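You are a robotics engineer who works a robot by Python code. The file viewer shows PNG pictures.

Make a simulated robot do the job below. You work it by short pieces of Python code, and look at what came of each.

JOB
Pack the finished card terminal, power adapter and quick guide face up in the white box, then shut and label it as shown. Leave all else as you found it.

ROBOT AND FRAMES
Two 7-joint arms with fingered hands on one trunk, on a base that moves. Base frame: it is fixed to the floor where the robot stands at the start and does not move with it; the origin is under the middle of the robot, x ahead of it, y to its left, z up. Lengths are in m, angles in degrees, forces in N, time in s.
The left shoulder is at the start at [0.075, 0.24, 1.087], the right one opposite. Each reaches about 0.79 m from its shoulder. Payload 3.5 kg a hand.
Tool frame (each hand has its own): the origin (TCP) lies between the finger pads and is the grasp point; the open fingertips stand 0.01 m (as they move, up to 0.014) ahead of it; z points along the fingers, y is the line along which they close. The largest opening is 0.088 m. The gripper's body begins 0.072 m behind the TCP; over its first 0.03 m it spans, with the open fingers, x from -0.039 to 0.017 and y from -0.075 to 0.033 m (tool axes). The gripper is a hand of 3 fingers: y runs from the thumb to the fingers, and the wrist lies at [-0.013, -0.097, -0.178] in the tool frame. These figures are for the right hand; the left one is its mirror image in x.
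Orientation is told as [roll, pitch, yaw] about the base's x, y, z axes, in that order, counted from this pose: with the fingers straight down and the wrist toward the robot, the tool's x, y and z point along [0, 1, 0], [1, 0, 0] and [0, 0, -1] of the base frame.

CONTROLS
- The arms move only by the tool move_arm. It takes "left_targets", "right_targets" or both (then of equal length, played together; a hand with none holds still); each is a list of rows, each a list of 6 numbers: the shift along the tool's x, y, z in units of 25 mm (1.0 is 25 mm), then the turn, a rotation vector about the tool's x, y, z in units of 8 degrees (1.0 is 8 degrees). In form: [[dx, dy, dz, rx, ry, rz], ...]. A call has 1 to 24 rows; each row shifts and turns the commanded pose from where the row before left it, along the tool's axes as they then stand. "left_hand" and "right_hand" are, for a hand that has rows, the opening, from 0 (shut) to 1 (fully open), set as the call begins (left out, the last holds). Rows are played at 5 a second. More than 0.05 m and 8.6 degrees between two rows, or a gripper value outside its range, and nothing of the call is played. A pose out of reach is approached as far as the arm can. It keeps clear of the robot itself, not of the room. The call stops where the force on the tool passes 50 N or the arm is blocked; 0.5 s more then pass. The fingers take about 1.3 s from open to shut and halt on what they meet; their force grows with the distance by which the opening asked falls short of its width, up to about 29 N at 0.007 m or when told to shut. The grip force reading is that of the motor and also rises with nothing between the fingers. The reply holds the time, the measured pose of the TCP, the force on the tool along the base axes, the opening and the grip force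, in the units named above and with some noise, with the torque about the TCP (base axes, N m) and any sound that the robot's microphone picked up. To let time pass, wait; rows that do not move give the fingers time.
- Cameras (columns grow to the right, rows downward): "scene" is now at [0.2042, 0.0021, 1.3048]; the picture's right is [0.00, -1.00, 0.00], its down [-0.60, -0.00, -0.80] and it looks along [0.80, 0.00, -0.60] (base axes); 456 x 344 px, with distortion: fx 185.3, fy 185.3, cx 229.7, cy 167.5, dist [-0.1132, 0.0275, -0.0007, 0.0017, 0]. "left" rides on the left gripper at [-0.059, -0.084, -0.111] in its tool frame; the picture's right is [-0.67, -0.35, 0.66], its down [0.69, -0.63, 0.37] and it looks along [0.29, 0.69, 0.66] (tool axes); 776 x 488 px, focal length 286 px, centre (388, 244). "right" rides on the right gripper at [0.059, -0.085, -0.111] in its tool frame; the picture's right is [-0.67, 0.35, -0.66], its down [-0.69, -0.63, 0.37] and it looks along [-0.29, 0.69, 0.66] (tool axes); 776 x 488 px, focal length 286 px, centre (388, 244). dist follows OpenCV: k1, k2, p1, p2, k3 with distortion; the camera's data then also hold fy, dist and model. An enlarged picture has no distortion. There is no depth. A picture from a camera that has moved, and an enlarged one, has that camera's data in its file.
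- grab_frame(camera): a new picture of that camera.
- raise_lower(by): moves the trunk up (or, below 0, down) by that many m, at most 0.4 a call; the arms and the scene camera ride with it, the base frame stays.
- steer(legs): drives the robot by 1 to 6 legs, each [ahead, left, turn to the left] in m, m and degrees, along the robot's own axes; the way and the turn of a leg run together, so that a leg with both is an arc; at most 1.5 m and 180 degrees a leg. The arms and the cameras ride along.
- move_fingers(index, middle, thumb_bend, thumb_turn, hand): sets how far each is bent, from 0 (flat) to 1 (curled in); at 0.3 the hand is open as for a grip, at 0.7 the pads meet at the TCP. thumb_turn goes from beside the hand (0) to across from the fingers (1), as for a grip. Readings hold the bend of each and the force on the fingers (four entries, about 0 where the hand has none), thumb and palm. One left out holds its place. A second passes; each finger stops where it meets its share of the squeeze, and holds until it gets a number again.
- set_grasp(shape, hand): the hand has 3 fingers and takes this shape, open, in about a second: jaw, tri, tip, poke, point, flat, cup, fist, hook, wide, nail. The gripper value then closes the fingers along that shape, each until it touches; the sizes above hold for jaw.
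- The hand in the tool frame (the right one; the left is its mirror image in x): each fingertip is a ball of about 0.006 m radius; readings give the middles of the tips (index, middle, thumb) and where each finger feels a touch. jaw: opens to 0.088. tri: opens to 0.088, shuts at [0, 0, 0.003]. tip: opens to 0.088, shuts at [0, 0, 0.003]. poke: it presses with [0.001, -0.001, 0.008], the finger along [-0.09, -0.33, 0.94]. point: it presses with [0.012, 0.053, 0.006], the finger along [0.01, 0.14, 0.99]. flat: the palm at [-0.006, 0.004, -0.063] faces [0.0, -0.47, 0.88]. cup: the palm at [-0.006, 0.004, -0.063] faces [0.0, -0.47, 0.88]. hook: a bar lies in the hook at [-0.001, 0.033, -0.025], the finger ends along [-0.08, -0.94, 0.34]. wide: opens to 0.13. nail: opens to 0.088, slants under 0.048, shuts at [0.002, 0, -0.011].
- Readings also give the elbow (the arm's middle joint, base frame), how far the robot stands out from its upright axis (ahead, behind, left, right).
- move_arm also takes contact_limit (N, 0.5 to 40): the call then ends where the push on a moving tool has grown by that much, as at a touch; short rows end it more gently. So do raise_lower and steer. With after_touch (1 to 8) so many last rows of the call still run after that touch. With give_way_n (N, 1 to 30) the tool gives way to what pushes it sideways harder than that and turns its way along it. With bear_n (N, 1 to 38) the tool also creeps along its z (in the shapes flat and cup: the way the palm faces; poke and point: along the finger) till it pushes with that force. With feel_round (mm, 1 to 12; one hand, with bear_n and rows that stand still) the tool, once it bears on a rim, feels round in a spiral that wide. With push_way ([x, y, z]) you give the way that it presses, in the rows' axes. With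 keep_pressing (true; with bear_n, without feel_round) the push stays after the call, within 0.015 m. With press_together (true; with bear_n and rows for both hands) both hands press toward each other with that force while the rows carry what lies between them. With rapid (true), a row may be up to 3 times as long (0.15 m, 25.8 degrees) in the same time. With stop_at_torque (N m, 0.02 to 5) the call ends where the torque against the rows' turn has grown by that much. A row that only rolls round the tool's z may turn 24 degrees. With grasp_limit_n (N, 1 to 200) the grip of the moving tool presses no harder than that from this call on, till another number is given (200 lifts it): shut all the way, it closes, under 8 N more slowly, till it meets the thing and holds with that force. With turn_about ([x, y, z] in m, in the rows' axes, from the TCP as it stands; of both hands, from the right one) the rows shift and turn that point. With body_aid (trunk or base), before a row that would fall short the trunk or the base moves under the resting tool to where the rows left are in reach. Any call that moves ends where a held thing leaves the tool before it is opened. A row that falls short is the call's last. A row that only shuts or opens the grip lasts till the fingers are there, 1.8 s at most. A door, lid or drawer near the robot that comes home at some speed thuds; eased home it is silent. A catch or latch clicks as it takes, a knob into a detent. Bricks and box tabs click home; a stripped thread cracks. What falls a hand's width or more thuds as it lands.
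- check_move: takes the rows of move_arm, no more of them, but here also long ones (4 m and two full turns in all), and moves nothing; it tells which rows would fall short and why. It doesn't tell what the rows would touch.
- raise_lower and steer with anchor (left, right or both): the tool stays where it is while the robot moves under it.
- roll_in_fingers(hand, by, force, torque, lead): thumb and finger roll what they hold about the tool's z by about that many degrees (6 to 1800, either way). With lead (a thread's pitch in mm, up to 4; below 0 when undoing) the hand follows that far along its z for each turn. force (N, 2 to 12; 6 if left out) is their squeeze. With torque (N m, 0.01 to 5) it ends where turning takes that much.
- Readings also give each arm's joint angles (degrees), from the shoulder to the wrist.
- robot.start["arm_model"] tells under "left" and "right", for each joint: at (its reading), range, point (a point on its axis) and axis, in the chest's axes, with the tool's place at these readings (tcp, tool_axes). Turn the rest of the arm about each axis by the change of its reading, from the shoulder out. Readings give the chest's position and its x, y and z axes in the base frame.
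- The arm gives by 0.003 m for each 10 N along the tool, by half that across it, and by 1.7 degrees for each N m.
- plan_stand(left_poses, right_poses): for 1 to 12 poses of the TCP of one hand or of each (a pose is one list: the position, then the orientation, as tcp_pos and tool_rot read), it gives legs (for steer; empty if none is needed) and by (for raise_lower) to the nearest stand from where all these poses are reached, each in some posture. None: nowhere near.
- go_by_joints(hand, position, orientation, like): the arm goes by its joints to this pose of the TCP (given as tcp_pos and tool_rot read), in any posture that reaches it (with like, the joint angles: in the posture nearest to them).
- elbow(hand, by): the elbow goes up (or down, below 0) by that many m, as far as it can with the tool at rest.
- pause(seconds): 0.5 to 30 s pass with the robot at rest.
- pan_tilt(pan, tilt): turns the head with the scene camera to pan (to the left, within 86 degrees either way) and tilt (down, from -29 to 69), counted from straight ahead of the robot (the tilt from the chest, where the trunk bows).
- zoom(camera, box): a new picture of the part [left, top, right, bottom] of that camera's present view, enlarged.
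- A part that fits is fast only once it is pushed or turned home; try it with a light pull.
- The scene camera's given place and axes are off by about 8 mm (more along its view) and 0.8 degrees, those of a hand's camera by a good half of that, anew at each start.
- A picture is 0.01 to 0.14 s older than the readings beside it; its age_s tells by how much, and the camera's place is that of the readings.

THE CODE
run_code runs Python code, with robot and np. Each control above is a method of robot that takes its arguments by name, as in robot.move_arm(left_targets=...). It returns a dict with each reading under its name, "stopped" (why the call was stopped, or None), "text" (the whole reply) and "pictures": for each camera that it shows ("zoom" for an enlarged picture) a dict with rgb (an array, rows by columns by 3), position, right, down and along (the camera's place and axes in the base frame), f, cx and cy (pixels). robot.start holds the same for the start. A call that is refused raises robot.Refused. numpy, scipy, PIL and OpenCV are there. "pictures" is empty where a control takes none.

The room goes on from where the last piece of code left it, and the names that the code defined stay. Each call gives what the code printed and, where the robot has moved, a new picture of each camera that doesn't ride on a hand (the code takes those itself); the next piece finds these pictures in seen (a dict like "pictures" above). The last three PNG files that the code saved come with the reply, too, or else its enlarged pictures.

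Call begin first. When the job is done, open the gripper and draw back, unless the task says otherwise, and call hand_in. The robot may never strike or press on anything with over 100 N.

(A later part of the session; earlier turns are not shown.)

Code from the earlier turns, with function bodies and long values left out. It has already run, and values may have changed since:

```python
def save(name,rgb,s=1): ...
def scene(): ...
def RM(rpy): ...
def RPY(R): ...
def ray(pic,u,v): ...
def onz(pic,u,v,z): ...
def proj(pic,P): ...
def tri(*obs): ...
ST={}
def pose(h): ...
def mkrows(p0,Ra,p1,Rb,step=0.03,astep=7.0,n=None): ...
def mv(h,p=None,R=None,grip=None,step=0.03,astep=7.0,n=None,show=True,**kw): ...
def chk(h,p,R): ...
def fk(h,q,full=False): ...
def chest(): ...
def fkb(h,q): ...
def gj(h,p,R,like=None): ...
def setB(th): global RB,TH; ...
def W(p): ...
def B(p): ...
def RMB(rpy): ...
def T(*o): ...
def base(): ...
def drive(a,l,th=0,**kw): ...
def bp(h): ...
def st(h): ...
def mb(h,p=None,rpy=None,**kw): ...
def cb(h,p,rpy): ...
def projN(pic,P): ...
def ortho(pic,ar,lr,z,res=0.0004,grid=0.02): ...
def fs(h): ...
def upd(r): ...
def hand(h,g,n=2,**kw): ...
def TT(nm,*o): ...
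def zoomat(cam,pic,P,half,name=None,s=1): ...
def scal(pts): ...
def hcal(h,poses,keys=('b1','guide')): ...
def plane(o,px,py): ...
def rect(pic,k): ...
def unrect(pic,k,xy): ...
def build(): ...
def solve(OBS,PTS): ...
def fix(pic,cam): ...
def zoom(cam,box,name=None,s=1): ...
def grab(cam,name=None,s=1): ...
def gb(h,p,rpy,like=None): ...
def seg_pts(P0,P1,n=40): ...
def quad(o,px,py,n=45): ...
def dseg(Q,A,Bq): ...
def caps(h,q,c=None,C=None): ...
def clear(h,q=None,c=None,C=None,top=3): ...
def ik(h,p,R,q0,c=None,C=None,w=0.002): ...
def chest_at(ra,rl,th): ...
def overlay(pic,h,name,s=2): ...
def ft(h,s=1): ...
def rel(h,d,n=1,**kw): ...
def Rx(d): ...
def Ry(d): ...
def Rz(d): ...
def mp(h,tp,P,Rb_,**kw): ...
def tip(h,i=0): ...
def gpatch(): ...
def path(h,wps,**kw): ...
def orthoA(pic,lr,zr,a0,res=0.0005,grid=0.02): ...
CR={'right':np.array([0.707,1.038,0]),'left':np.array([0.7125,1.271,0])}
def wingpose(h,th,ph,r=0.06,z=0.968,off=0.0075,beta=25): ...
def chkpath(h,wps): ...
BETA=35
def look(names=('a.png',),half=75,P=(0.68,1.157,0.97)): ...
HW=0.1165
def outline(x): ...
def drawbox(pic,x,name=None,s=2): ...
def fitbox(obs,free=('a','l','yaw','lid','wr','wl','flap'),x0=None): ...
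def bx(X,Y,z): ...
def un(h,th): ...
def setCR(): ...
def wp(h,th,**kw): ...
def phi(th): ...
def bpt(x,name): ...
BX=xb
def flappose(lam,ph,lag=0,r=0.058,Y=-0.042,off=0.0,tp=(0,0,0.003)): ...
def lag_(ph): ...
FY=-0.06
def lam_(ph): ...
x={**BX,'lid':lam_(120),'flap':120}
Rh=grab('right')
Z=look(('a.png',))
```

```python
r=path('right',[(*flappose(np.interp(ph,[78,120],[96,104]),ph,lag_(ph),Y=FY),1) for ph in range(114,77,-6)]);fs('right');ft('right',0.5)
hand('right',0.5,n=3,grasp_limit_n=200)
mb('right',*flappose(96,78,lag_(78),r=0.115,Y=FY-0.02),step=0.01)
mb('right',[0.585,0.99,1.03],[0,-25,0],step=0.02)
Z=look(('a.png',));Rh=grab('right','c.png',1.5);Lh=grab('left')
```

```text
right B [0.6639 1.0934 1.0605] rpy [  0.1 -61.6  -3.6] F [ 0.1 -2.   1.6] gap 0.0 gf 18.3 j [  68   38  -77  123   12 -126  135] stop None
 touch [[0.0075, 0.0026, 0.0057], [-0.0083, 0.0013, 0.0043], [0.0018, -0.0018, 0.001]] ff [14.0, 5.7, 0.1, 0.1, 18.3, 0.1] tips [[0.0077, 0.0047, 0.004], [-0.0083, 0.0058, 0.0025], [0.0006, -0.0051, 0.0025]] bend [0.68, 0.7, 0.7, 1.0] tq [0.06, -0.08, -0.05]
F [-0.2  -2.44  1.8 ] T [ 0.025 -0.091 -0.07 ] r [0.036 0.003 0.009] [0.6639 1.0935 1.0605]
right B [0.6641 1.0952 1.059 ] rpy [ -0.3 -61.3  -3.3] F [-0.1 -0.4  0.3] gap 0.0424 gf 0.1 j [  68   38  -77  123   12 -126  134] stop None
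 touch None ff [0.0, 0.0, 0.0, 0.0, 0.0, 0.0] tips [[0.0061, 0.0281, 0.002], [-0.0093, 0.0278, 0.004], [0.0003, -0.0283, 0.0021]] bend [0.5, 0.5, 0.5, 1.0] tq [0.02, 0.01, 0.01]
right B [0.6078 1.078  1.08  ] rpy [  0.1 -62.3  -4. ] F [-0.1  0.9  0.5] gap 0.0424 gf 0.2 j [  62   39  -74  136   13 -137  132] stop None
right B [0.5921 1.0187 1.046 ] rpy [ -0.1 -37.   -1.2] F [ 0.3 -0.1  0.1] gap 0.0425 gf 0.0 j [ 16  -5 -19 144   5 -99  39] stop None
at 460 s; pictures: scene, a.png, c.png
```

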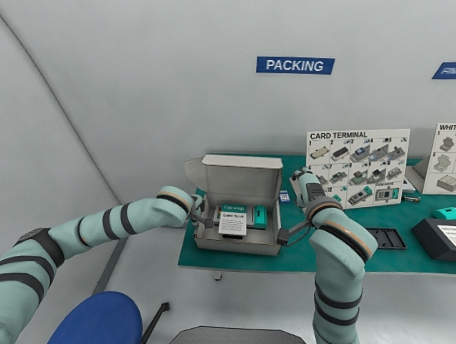

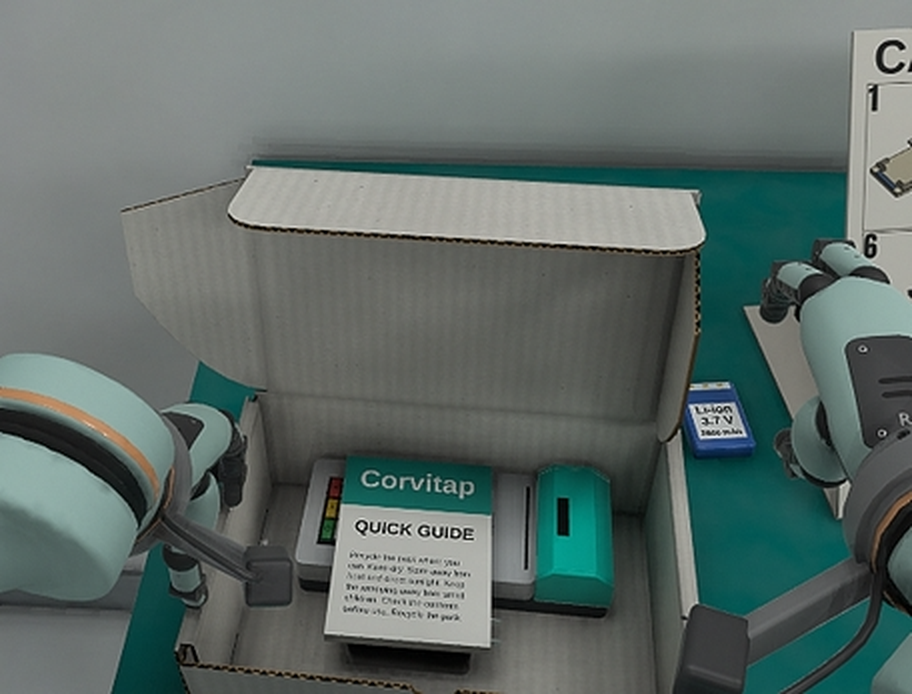

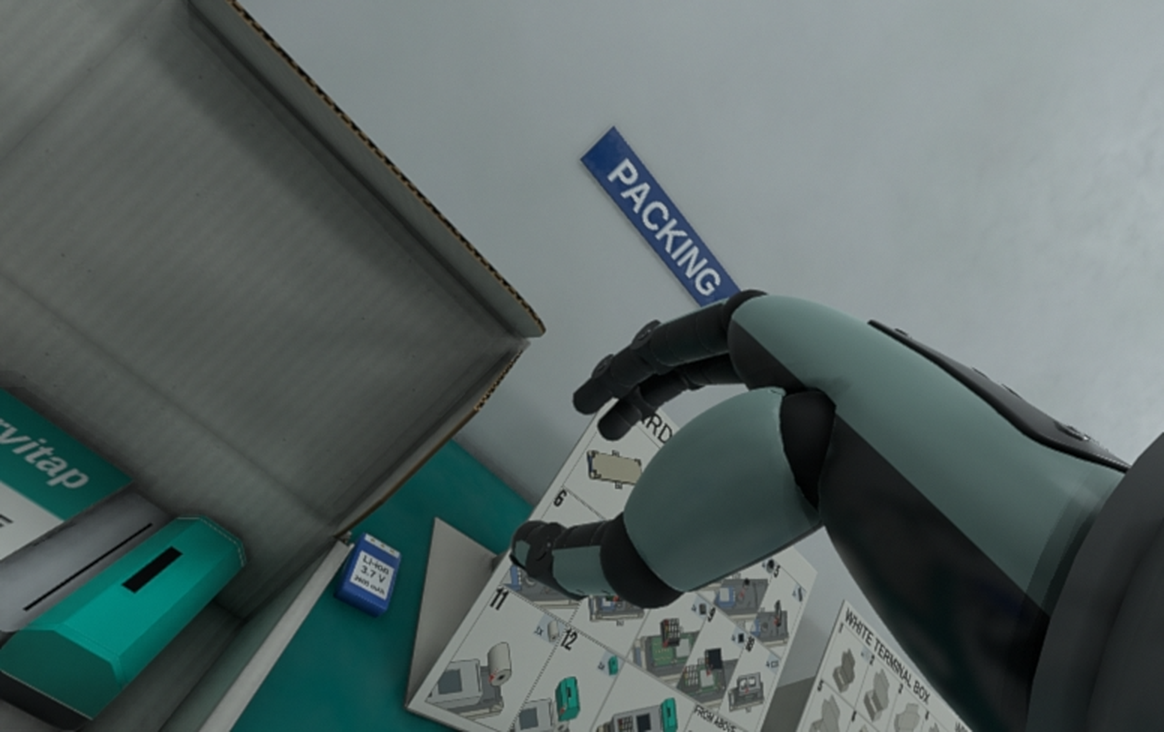

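```python
print(ST['_text'].split('\n')[-2:])
BX=fitbox([(Z,2,{'wRt':(697,332),'wRb':(682,417),'wLt':(121,212),'wLb':(136,296),'lidL':(246,167),'lidR':(700,191),'fL':(258,227),'fR':(672,250),'hL':(266,393)}),(Rh,1.5,{'lidR':(528,343),'wRt':(475,412)})],free=('lid','wr','wl','flap','back'),x0={**BX,'flap':80})
drawbox(Z,BX,'a.png');drawbox(Lh,BX,'b.png',1.5);
mb('right',[0.62,0.93,1.08],[0,-15,0],step=0.02)
q,e=ik('right',[0.6,0.93,1.06],RMB([0,0,-4]),[50,60,-45,125,75,-110,100]);print(q,e)
gb('right',[0.6,0.93,1.06],[0,0,-4],like=q);st('left')
```

```text
['chest axes: [[0.9533, 0.2825, -0.107], [-0.2842, 0.9588, 0.0002], [0.1026, 0.0302, 0.9943]]', 'head pan, tilt: [3.0, 35.0]']
{'a': 0.7051, 'l': 1.1523, 'yaw': -3.8, 'lid': 97.2, 'wr': 92.6, 'wl': 0.3, 'flap': 79.2, 'front': 3.5, 'back': 2.1} rms 1.1
right B [0.5931 1.0157 1.047 ] rpy [ -0.2 -35.9  -1.2] F [-0.1 -1.  -0.5] gap 0.0425 gf 0.0 j [ 16  -8 -16 144   6 -99  36] stop None
[  61.4509   71.0433  -37.6099  129.3621   96.8545 -112.6768  106.0172] 2.659270365346966e-06
right B [0.6001 0.9304 1.0602] rpy [ 0.2 -0.3 -3.9] F [-0.8  0.4 -0.5] gap 0.0425 gf 0.0 j [  63   73  -40  131   97 -111  107] stop None
left B [0.6055 1.2853 0.8951] rpy [ 0.   0.3 -3.5] F [-0.7 -0.2 15.7] gap 0.0485 gf 0.9 j [  49   48  -52  122   62 -104  101] stop None
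at 463 s; pictures: scene, a.png, b.png
```

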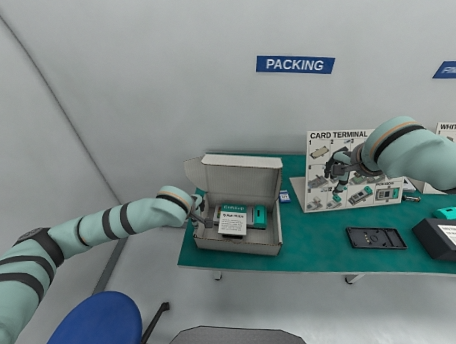

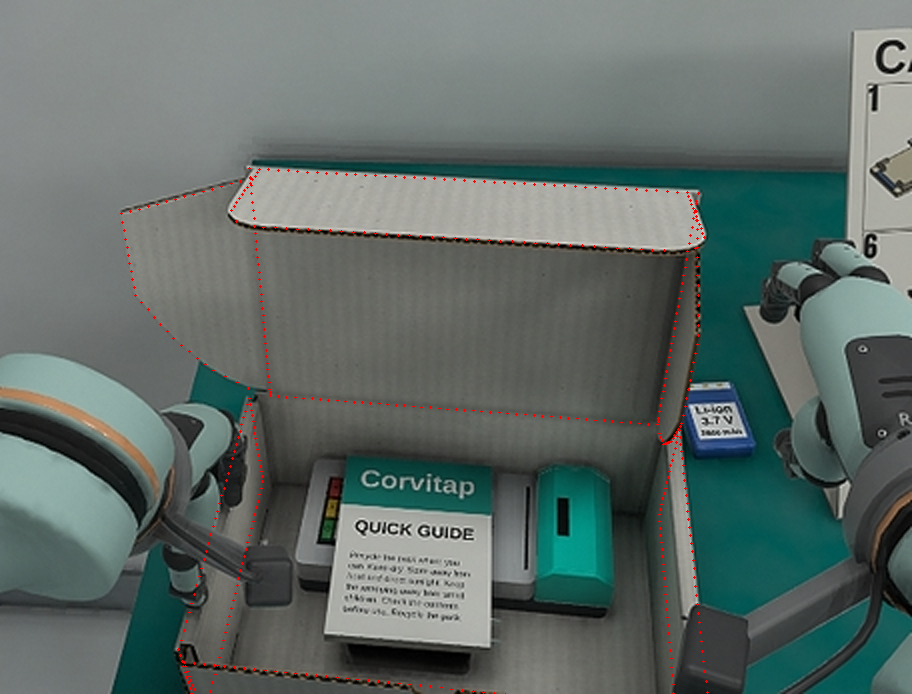

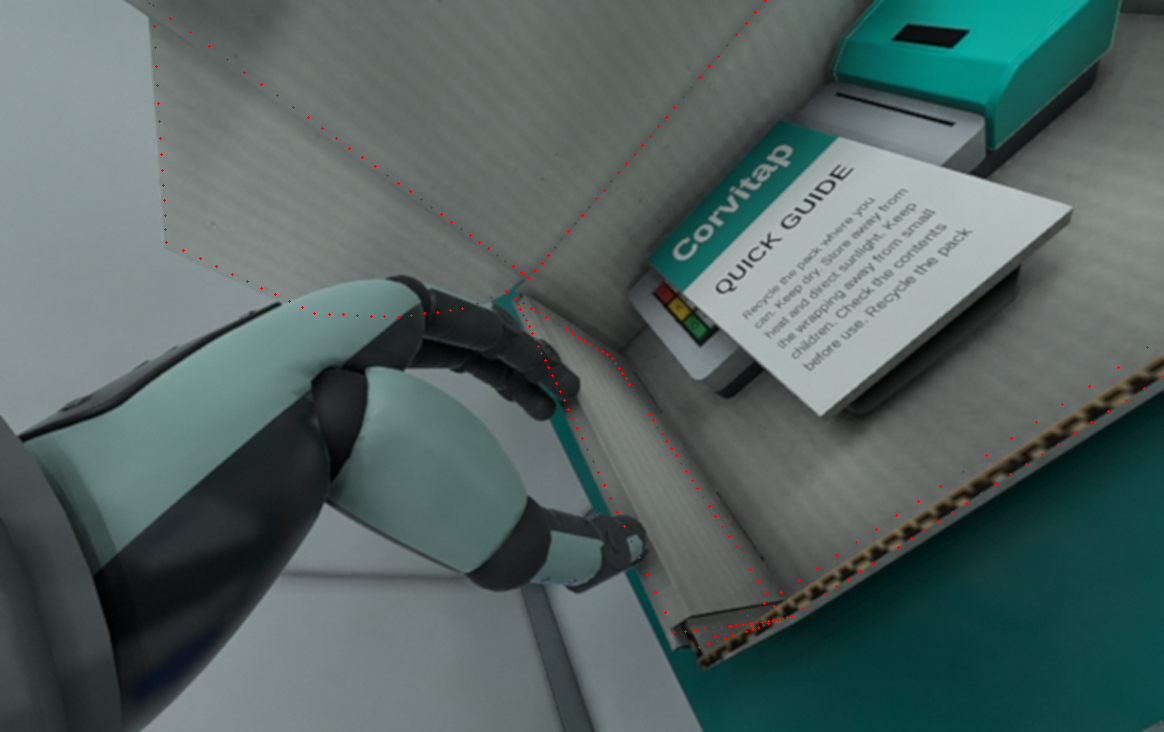

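```python
mb('right',bx(-0.122,-0.17,0.96),[0,0,BX['yaw']],grip=0.5,step=0.02)
mb('right',bx(-0.122,-0.125,0.91),[0,0,BX['yaw']],step=0.012)
Rh=grab('right');drawbox(Rh,BX,'a.png',1.5)
save('c.png',ortho(Rh,(0.51,0.71),(0.98,1.09),0.886,res=0.0003,grid=0.01));print([tip('right',i) for i in range(3)])
```

```text
right B [0.5713 0.9916 0.9598] rpy [ 0.   0.2 -4. ] F [-0.2 -0.2 -0.1] gap 0.0425 gf 0.0 j [  58   60  -54  135   80 -116  122] stop None
right B [0.5746 1.0361 0.9101] rpy [-0.5  0.2 -3.5] F [ 0.4  0.6 -0.7] gap 0.0425 gf 0.1 j [  57   48  -61  129   70 -118  125] stop None
[array([0.603 , 1.0404, 0.9079]), array([0.6018, 1.0251, 0.9061]), array([0.5468, 1.0391, 0.9085])]
at 467 s; pictures: scene, a.png, c.png
```

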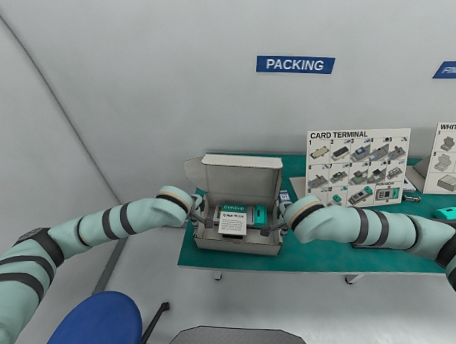

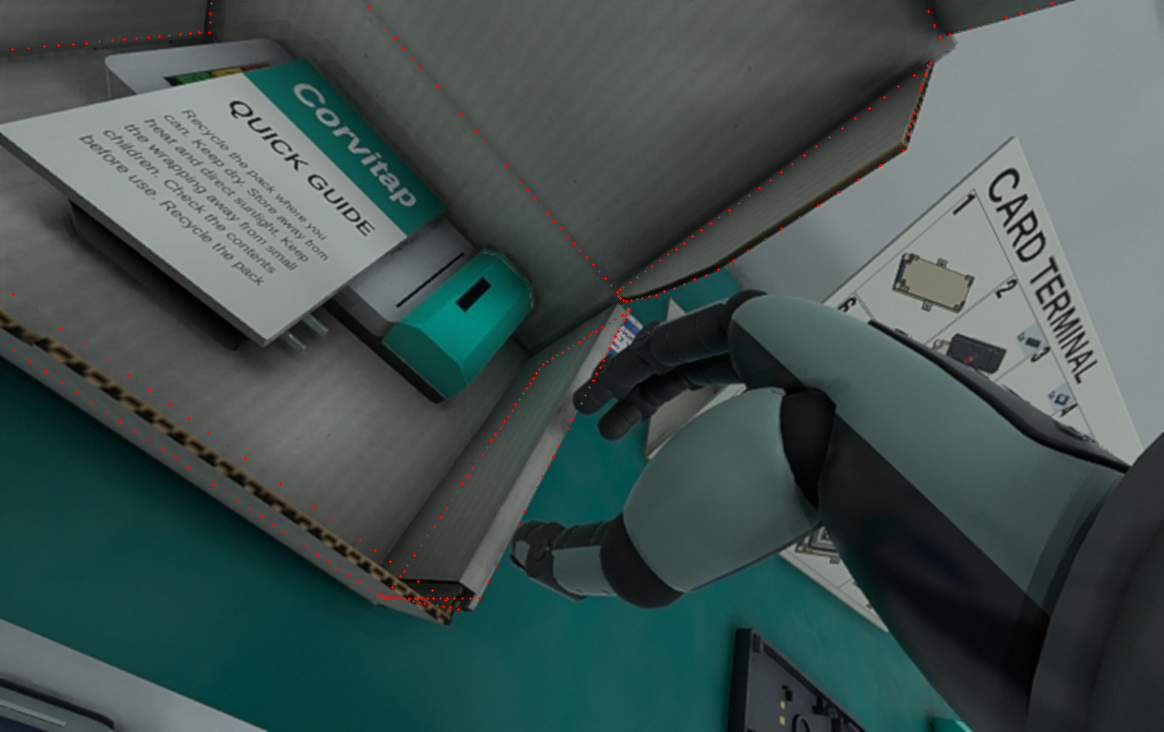

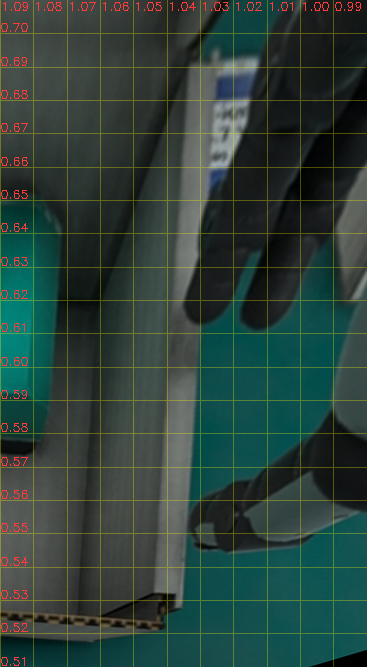

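```python
r=mb('right',[0.576,1.0345,0.90],[0,0,-6],step=0.005)
r=mb('right',[0.576,1.0345,0.882],[0,0,-6],step=0.002,contact_limit=3);fs('right')
r=upd(robot.move_arm(right_targets=[[0]*6]*8,bear_n=15,keep_pressing=True));st('right');fs('right')
def setCR():
    d=-0.084*np.cos(np.radians(BX['lid']))+0.082*np.sin(np.radians(BX['back']));CR['right']=bx(d,-HW,0);CR['left']=bx(d,HW,0)
setCR();print(CR)
rel('left',[0,0.0,0.03],n=3)
mb('left',[0.62,1.38,0.97],[-25,0,-4],grip=0.5,step=0.02)
mb('left',*wingpose('left',0,-5,r=0.125,z=0.985,off=0.018,beta=BETA),step=0.02)
def wp(h,th,d0=0.016,**kw):
    p,Rb_=wingpose(h,th,phi(th),beta=BETA,**kw);d=np.interp(th,[0,25,70,110,138],[0.004,d0,d0,0.011,0.002]);return p+Rz(BX['yaw'])@np.array([-d,0,0]),Rb_
chkpath('left',[(*wp('left',th),1) for th in range(0,141,10)])
Z=look(('a.png',));st('right')
```

```text
right B [0.5759 1.0331 0.8985] rpy [ 0.2 -0.2 -6.2] F [ 0.  -0.6  0.2] gap 0.0425 gf 0.0 j [  55   48  -62  128   68 -118  127] stop None
right B [0.5774 1.0327 0.8957] rpy [ 0.2 -0.2 -6.2] F [ 0.7 -0.   1.3] gap 0.0437 gf 0.1 j [  55   48  -62  127   67 -117  126] stop stopped in row 5 (right hand): the force on the tool changed by as much as was asked; the commanded pose now lies on the row's line, as far along as the tool got
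 touch [[0.0085, 0.0303, 0.01], None, [0.0029, -0.0322, 0.01]] ff [0.7, 0.1, 0.1, 0.1, 0.5, 0.0] tips [[0.0052, 0.0281, 0.0025], [-0.0093, 0.0278, 0.004], [-0.0003, -0.0291, 0.0013]] bend [0.5, 0.5, 0.5, 1.0] tq [0.04, -0.02, -0.02]
right B [0.5771 1.0332 0.8953] rpy [ 0.3 -0.1 -6.2] F [ 1.6 -1.8 16.3] gap 0.0436 gf 0.2 j [  55   48  -62  127   67 -117  126] stop None
 touch [[0.008, 0.0299, 0.0102], None, [0.0021, -0.0329, 0.0098]] ff [3.5, 0.0, 0.0, 0.1, 12.1, 0.0] tips [[0.0052, 0.0281, 0.0025], [-0.0093, 0.0278, 0.004], [0.0003, -0.0283, 0.0013]] bend [0.5, 0.5, 0.5, 1.0] tq [0.0, 0.25, -0.05]
{'right': array([0.7109, 1.0352, 0.    ]), 'left': array([0.7263, 1.2677, 0.    ])}
left B [0.6052 1.2851 0.9188] rpy [ 0.1  0.3 -3.5] F [-0.1 -1.2 -0.2] gap 0.0507 gf 0.1 j [  51   49  -50  124   68 -108  104] stop None
left B [0.6197 1.3797 0.9694] rpy [-25.3  -0.4  -4.4] F [0.3 1.1 0.2] gap 0.0444 gf 0.1 j [ 32  71 -26 121  82 -64  72] stop None
left B [0.7278 1.396  0.9885] rpy [-54.8   0.2  -8.5] F [-0.2 -0.7  0.1] gap 0.0444 gf 0.0 j [ 41  54 -20  79 123 -64  32] stop None
every row is in reach
right B [0.5769 1.0331 0.896 ] rpy [ 0.4  0.1 -6. ] F [-0.1 -2.4 12.5] gap 0.0441 gf 0.0 j [  55   48  -62  127   67 -117  126] stop None
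at 476 s; pictures: scene, a.png
```

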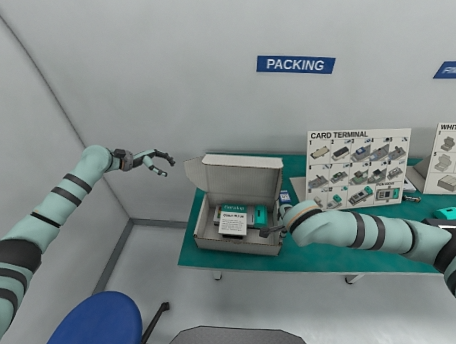

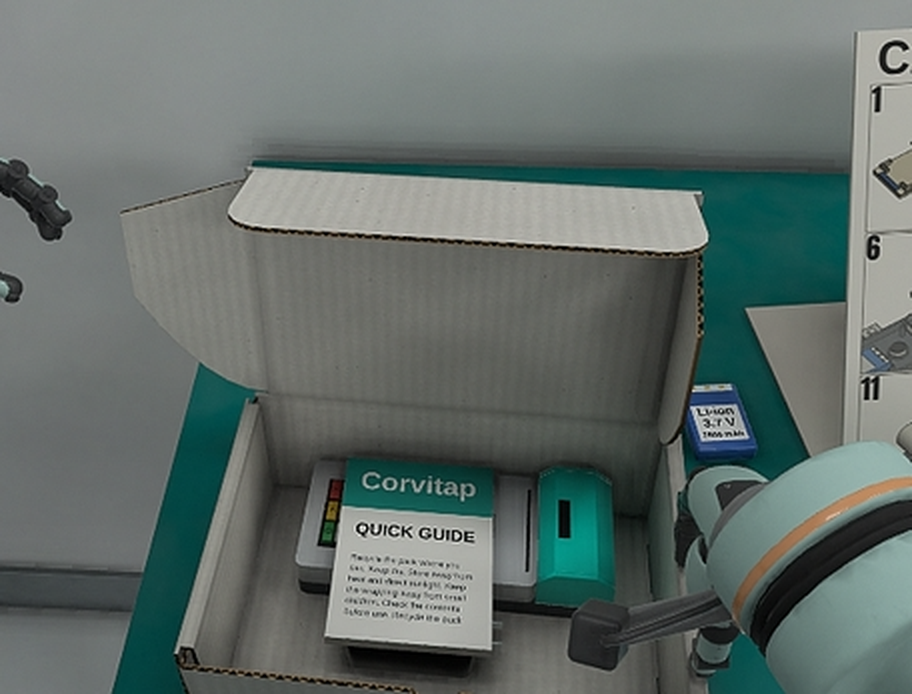

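```python
r=mb('left',*wingpose('left',0,-5,r=0.061,off=0.016,beta=BETA),step=0.006,contact_limit=2.5)
if not r['stopped']:
  for seg in (range(0,41,5),range(45,81,5)):
    r=path('left',[(*wp('left',th),1) for th in seg],contact_limit=7);fs('left');ft('left',0.5);st('right')
    if r['stopped']: break
Z=look(('b.png',))
```

```text
left B [0.7202 1.3338 0.9701] rpy [-55.2   0.1  -9. ] F [-1.2 -0.5 -0.3] gap 0.0444 gf 0.0 j [ 41  50 -24  85 113 -57  37] stop None
left B [0.6551 1.3197 0.9735] rpy [-55.1   0.1  13.7] F [ 1.6  1.2 -0.9] gap 0.0432 gf 0.1 j [ 24  53 -21 119  59 -52  95] stop None
 touch [[-0.0058, 0.0238, 0.0046], [0.0092, 0.0222, 0.0054], None] ff [2.0, 0.6, 0.0, 0.1, 0.1, 0.1] tips [[-0.0056, 0.0285, 0.0038], [0.0087, 0.0272, 0.0045], [-0.0001, -0.0292, 0.0032]] bend [0.5, 0.5, 0.51, 1.0] tq [-0.01, -0.02, 0.06]
F [1.42 0.21 0.  ] T [-0.002 -0.041  0.04 ] r [ 0.004 -0.028 -0.028] [0.6553 1.3195 0.9733]
right B [0.5763 1.035  0.896 ] rpy [ 0.4  0.1 -5.9] F [-1.6 -0.6 16.9] gap 0.0434 gf 0.1 j [  55   48  -61  127   67 -117  126] stop None
left B [0.6329 1.2744 0.9706] rpy [-54.9   0.   35.1] F [ 1.   1.8 -0.2] gap 0.0448 gf 0.0 j [ 20  30 -24 131  29 -85 125] stop None
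 touch [[-0.0057, 0.025, 0.0058], None, None] ff [2.2, 0.0, 0.1, 0.1, 0.0, 0.0] tips [[-0.0052, 0.0276, 0.0037], [0.0094, 0.0277, 0.0026], [-0.0001, -0.0292, 0.0032]] bend [0.5, 0.5, 0.51, 1.0] tq [0.05, -0.02, 0.07]
F [ 0.71  2.4  -0.2 ] T [-0.025 -0.013  0.04 ] r [ 0.015 -0.004  0.008] [0.6329 1.2743 0.9704]
right B [0.5777 1.0346 0.8949] rpy [ 0.5  0.1 -5.9] F [ 0.9 -0.8 15.4] gap 0.0444 gf 0.1 j [  55   48  -62  127   67 -116  126] stop None
at 486 s; pictures: scene, b.png
```

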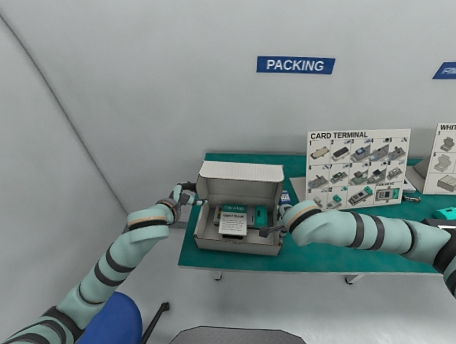

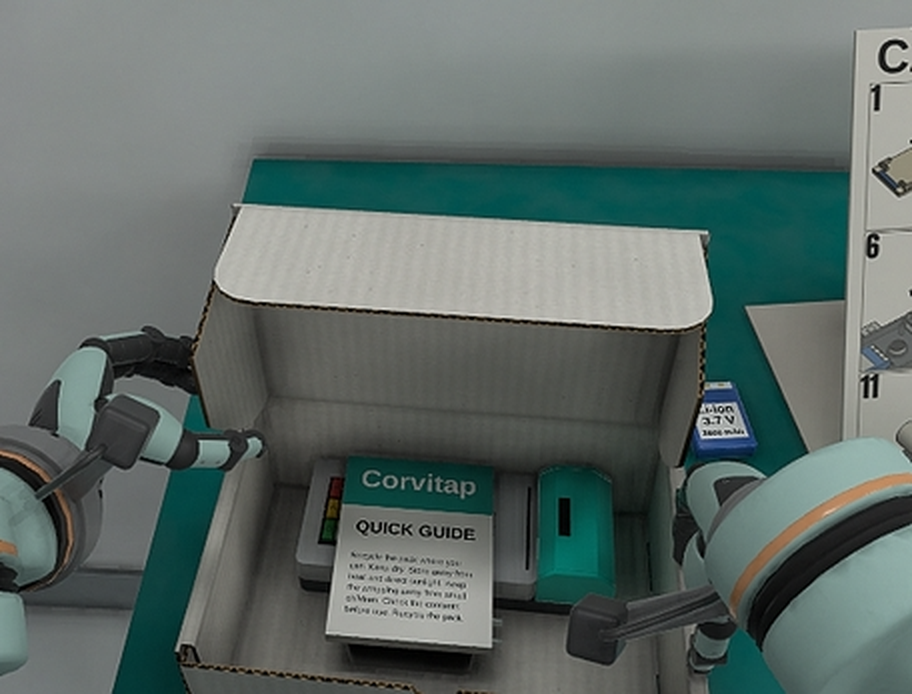

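```python
def wp(h,th,d0=0.016,**kw):
    p,Rb_=wingpose(h,th,phi(th),beta=BETA,**kw);d=np.interp(th,[0,25,70,110,138],[0.004,d0,d0,0.014,0.0065]);return p+Rz(BX['yaw'])@np.array([-d,0,0]),Rb_
r=path('left',[(*wp('left',th),1) for th in list(range(85,111,5))+list(range(114,139,4))],contact_limit=7);fs('left');ft('left',0.5);st('right')
Z1=look(('a.png',))
r=path('left',[(*wp('left',th),1) for th in range(130,74,-5)]);fs('left')
Z=look(('b.png',));Lh=grab('left','c.png',1.5)
```

```text
left B [0.657  1.2095 0.9715] rpy [-55.2   0.   61. ] F [-1.   2.2  0.4] gap 0.0444 gf 0.1 j [  27    2  -34  117   -1 -110  146] stop None
 touch [[-0.0077, 0.0291, 0.0099], None, None] ff [1.9, 0.1, 0.0, 0.1, 0.0, 0.1] tips [[-0.005, 0.0271, 0.0029], [0.0094, 0.0277, 0.0026], [-0.0001, -0.0292, 0.0032]] bend [0.5, 0.5, 0.51, 1.0] tq [0.02, 0.02, 0.05]
F [-0.66  1.65 -0.3 ] T [-0.032 -0.001  0.07 ] r [0.035 0.017 0.016] [0.6581 1.2086 0.9715]
right B [0.5774 1.0345 0.8947] rpy [ 0.5  0.2 -6.1] F [-0.1  0.9 15. ] gap 0.0448 gf 0.1 j [  55   48  -61  127   67 -117  126] stop None
left B [0.6327 1.2836 0.9721] rpy [-54.9  -0.2  32.5] F [ 0.7 -0.   1. ] gap 0.0444 gf 0.1 j [ 20  34 -22 131  32 -81 123] stop None
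 touch None ff [0.0, 0.1, 0.0, 0.0, 0.0, 0.0] tips [[-0.005, 0.0271, 0.0029], [0.0094, 0.0277, 0.0026], [-0.0001, -0.0292, 0.0032]] bend [0.51, 0.5, 0.51, 1.0] tq [0.03, -0.01, -0.02]
at 493 s; pictures: scene, a.png, b.png, c.png
```

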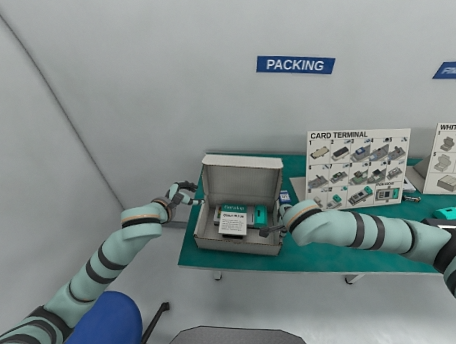

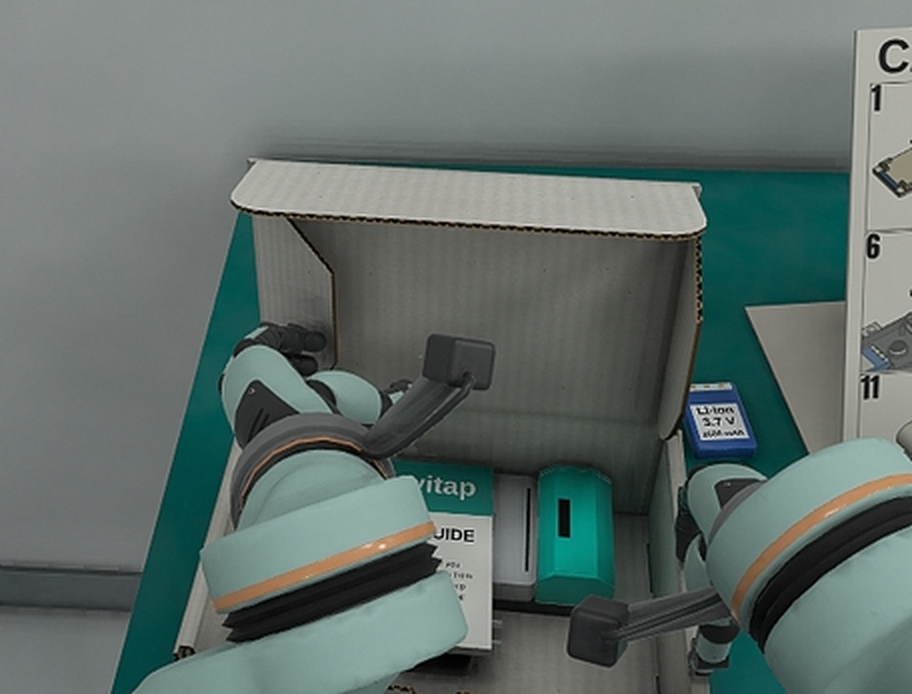

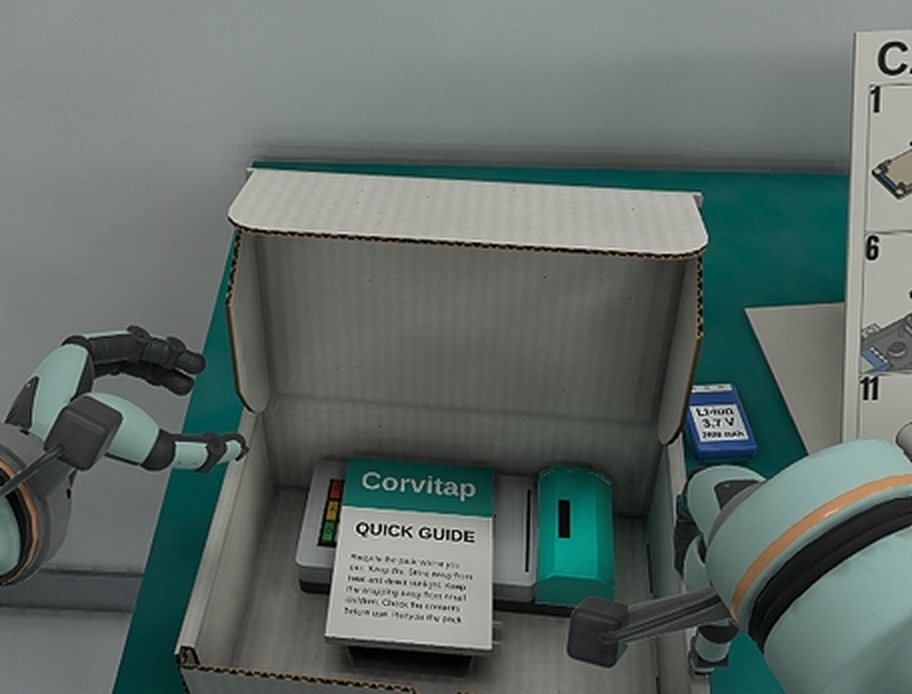

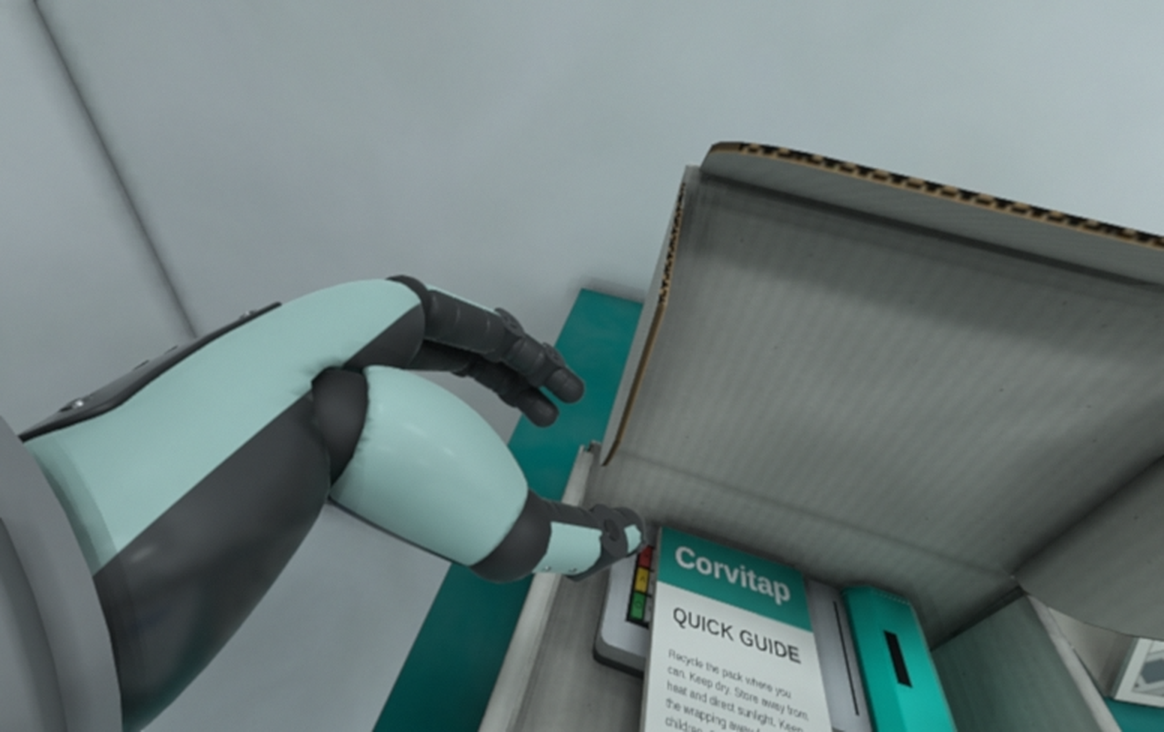

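```python
Zq,Lq=Z,Lh
mb('left',[0.63,1.37,1.03],[-35,-5,15],step=0.015)
rel('right',[0,0,0.025],n=3)
mb('right',[0.58,0.93,0.99],[0,0,20],step=0.02)
BX=fitbox([(Zq,2,{'wRt':(700,334),'wRb':(685,419),'wLt':(229,301),'wLb':(241,387),'lidL':(246,169),'lidR':(701,193),'fL':(258,231),'fR':(674,255),'hL':(267,396)}),(Lq,1.5,{'lidL':(686,167),'wLt':(660,307),'wLb':(628,412),'hR':(1015,577)})],free=('lid','wr','wl','flap','back'),x0={**BX,'wl':90})
Z=look(('a.png',));drawbox(Z,BX,'a.png');Rh=grab('right');Lh=grab('left');drawbox(Rh,BX,'b.png',1.5);drawbox(Lh,BX,'c.png',1.5);
```

```text
left B [0.6309 1.3703 1.0297] rpy [-35.1  -4.8  15. ] F [0.1 0.1 0.4] gap 0.0444 gf 0.1 j [ 28  61 -12 130  71 -81 101] stop None
right B [0.577  1.0341 0.9142] rpy [ 0.3  0.  -6.1] F [-0.9  0.1  0.6] gap 0.0436 gf 0.0 j [  56   48  -60  129   72 -120  128] stop None
right B [0.5786 0.9287 0.9901] rpy [ 0.  -0.1 20. ] F [0.2 1.3 0.2] gap 0.044 gf 0.1 j [ 48  80 -40 133  82 -78  70] stop None
{'a': 0.7051, 'l': 1.1523, 'yaw': -3.8, 'lid': 97.9, 'wr': 92.2, 'wl': 92.2, 'flap': 82.1, 'front': 3.5, 'back': 2.2} rms 1.91
at 498 s; pictures: scene, a.png, b.png, c.png
```

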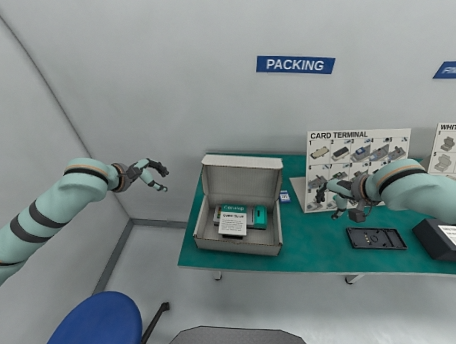

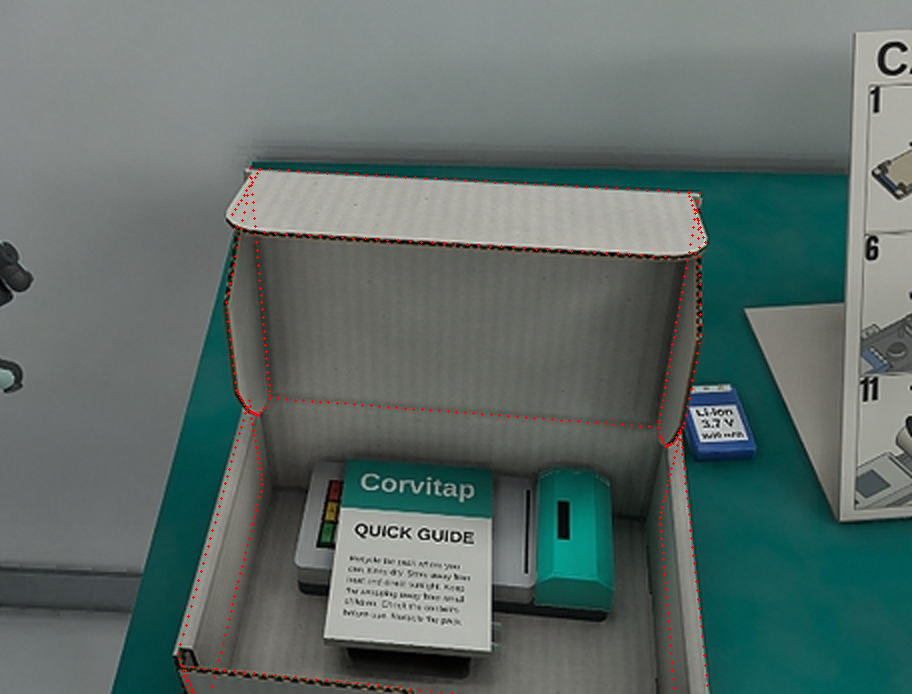

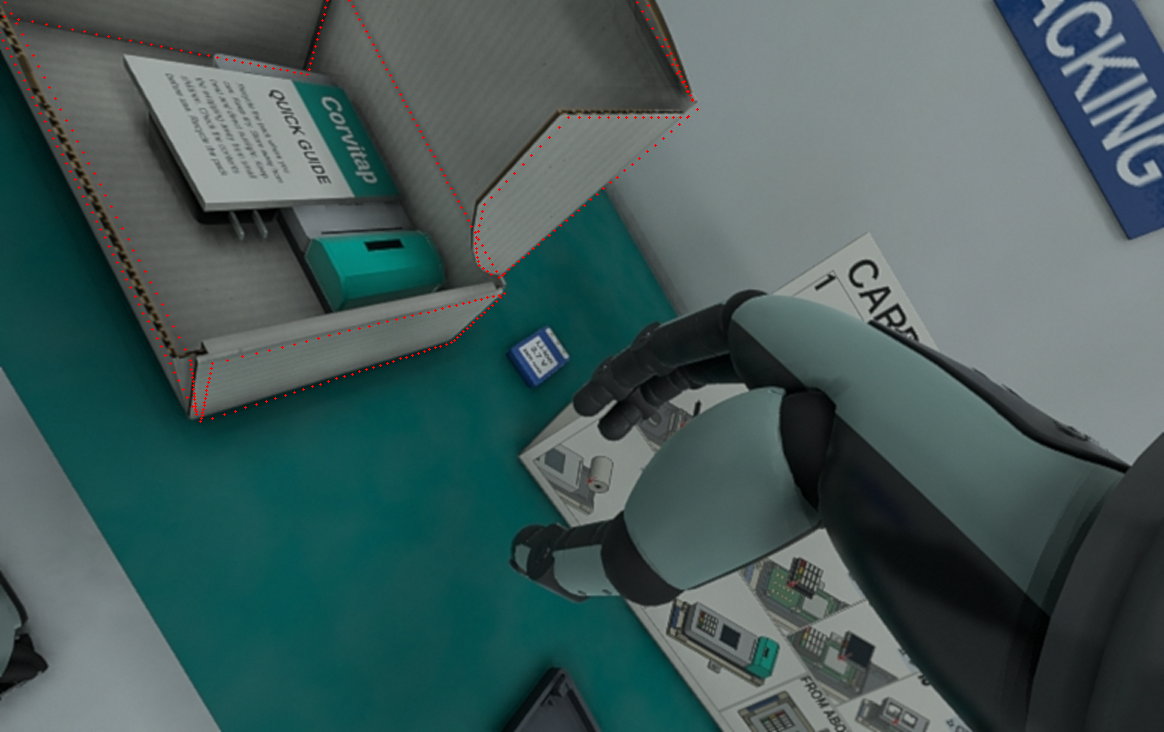

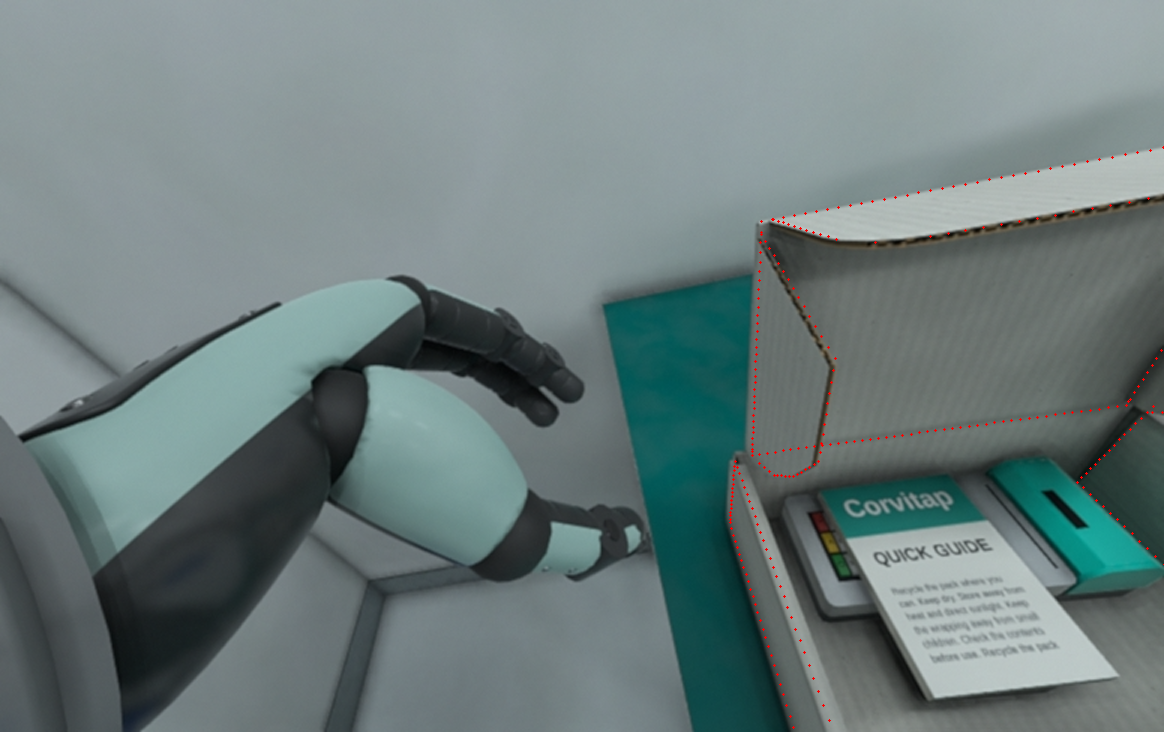

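```python
drive(0.12,1.152,0)
BX.update(a=0.7045,lid=97.3,flap=80.5)
def RPUSH(): return Rz(BX['yaw'])@Rz(15)@Ry(-45)@RM([0,0,90])
MT=np.array([-0.009,0.006,0.003])
def rp(P,Rb_=None):
    Rb_=RPUSH() if Rb_ is None else Rb_;return np.array(P)-Rb_@MT,Rb_
q=np.array(ST['right_joint angles'])
for P in (bx(-0.178,-0.02,0.83),bx(-0.2,-0.02,0.92),bx(-0.16,-0.02,0.91)):
    p,Rb_=rp(P);q,e=ik('right',p,RB@Rb_,q);cp=caps('right',q);print(p,RPY(Rb_).round(),q.round(),round(e,3),'elb',cp['upper'][1].round(2),'wr',cp['fore'][1].round(3),'cam',cp['cam'][1].round(3))
chkpath('right',[(*rp(bx(-0.2,-0.1,0.93)),8),(*rp(bx(-0.185,-0.02,0.83)),4),(*rp(bx(-0.16,-0.02,0.91)),4)])
def lidpt(lam,s=0.138,Y=0.04,off=0.0075): return bpt({**BX,'lid':lam},('lid',s,Y,-off))
RL=Rz(BX['yaw'])@RM([0,0,0]);FT=np.array([0.002,0.064,-0.006])
q=np.array([60,50,-40,100,90,-110,100.])
for lam in(97,70,40):
    p=lidpt(lam)-RL@FT;q,e=ik('left',p,RB@RL,q);cp=caps('left',q);print(p,q.round(),round(e,3),'elb',cp['upper'][1].round(2),'wr',cp['fore'][1].round(3),'cam',cp['cam'][1].round(3))
print(B(ST['chest position']),ST['trunk travel left (down, up)'])
```

```text
base (array([0.1164, 1.1504]), 0.10000000000000142) None
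[0.5184 1.1366 0.8258] [-45.   0. 101.] [ 50.  47. -79. 119.  20. -39.   3.] 0.0 elb [0.37 0.74 1.03] wr [0.423 1.019 0.96 ] cam [0.404 1.009 0.87 ]
[0.4965 1.138  0.9158] [-45.   0. 101.] [ 59.  52. -76. 134.  33. -53.  10.] 0.0 elb [0.39 0.73 1.08] wr [0.401 1.02  1.05 ] cam [0.382 1.01  0.96 ]
[0.5364 1.1354 0.9058] [-45.   0. 101.] [ 62.  52. -77. 126.  34. -44.   5.] 0.0 elb [0.4  0.74 1.09] wr [0.441 1.018 1.04 ] cam [0.422 1.008 0.95 ]
every row is in reach
[0.6706 1.1926 1.0141] [  73.   32.  -49.   96.   77. -112.   98.] 0.0 elb [0.46 1.46 1.11] wr [0.575 1.212 1.192] cam [0.563 1.134 1.142]
[0.6063 1.1969 1.0102] [  72.   37.  -53.  112.   84. -121.  113.] 0.0 elb [0.45 1.49 1.11] wr [0.51  1.216 1.188] cam [0.499 1.138 1.138]
[0.5457 1.2009 0.9725] [  67.   39.  -58.  125.   83. -126.  126.] 0.0 elb [0.44 1.5  1.09] wr [0.45 1.22 1.15] cam [0.439 1.142 1.1  ]
[0.1212 1.1537 1.1794] [-0.254, 0.2]
at 500 s; pictures: scene
```

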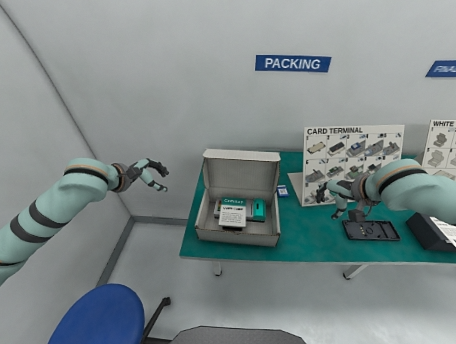

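```python
mb('right',[0.49,1.0,0.97],[-20,0,70],grip=0.02,step=0.02)
mb('right',*rp(bx(-0.21,-0.02,0.90)),step=0.02)
mb('right',*rp(bx(-0.19,-0.02,0.83)),step=0.01)
r=mb('right',*rp(bx(-0.178,-0.02,0.83)),step=0.002,contact_limit=1.5);print(tip('right',1),bx(-0.167,-0.02,0.83))
RL=Rz(BX['yaw']-50)@RM([0,0,0]);FT=np.array([-0.0047,0.049,0.002]);LY=0.075
def lp(lam,s=0.138,off=0.0075): return lidpt(lam,s,LY,off)-RL@FT,RL
mb('left',[0.66,1.36,1.12],[0,0,-40],grip=1.0,step=0.02)
p,_=lp(97.3,off=0.024);mb('left',p+[0,0,0.075],RL,step=0.02)
r=mb('left',p,RL,step=0.006,contact_limit=2);fs('left')
Z=look(('a.png',));drawbox(Z,BX,'a.png');Rh=grab('right');Lh=grab('left');drawbox(Rh,BX,'b.png',1.5);drawbox(Lh,BX,'c.png',1.5);
```

```text
right B [0.4902 1.0001 0.9693] rpy [-20.2   0.2  69.7] F [-0.7 -0.1  0.8] gap 0.0013 gf 0.2 j [ 47  73 -45 144  75 -70  26] stop None
right B [0.4867 1.139  0.8945] rpy [-45.   -0.2 101.4] F [0.8 0.5 0.6] gap 0.0012 gf 0.0 j [ 41  47 -63 134  37 -58  -6] stop None
right B [0.5064 1.1368 0.8278] rpy [-44.9  -0.3 101.4] F [0.1 0.2 0.7] gap 0.0012 gf 0.1 j [ 37  44 -66 122  29 -45 -14] stop None
right B [0.518  1.1371 0.8234] rpy [-44.7   0.1 101. ] F [ 0.9  0.6 -0.2] gap 0.0012 gf 0.1 j [ 39  44 -66 120  30 -44 -14] stop None
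[0.5258 1.1456 0.8274] [0.5365 1.1434 0.83  ]
left B [0.661 1.36  1.119] rpy [  0.3   0.  -39.8] F [0.2 0.8 0.1] gap 0.083 gf 0.0 j [  68   60  -28   98  112 -101   38] stop None
left B [0.7252 1.2645 1.0978] rpy [ -0.2  -0.1 -54.1] F [-0.6 -0.3  0.9] gap 0.0831 gf 0.0 j [  77   39  -32   74  107 -100   18] stop None
left B [0.7308 1.2683 1.018 ] rpy [ -0.3   0.  -54.1] F [-0.5  1.1 -0.7] gap 0.0831 gf 0.0 j [ 68  37 -32  75  99 -92  12] stop None
 touch None ff [0.0, 0.0, 0.1, 0.0, 0.1, 0.0] tips [[-0.006, 0.0488, 0.0018], [0.0087, 0.05, 0.0033], [-0.0008, -0.0499, 0.0005]] bend [0.3, 0.3, 0.34, 0.97] tq [0.02, 0.0, 0.0]
at 516 s; pictures: scene, a.png, b.png, c.png
```

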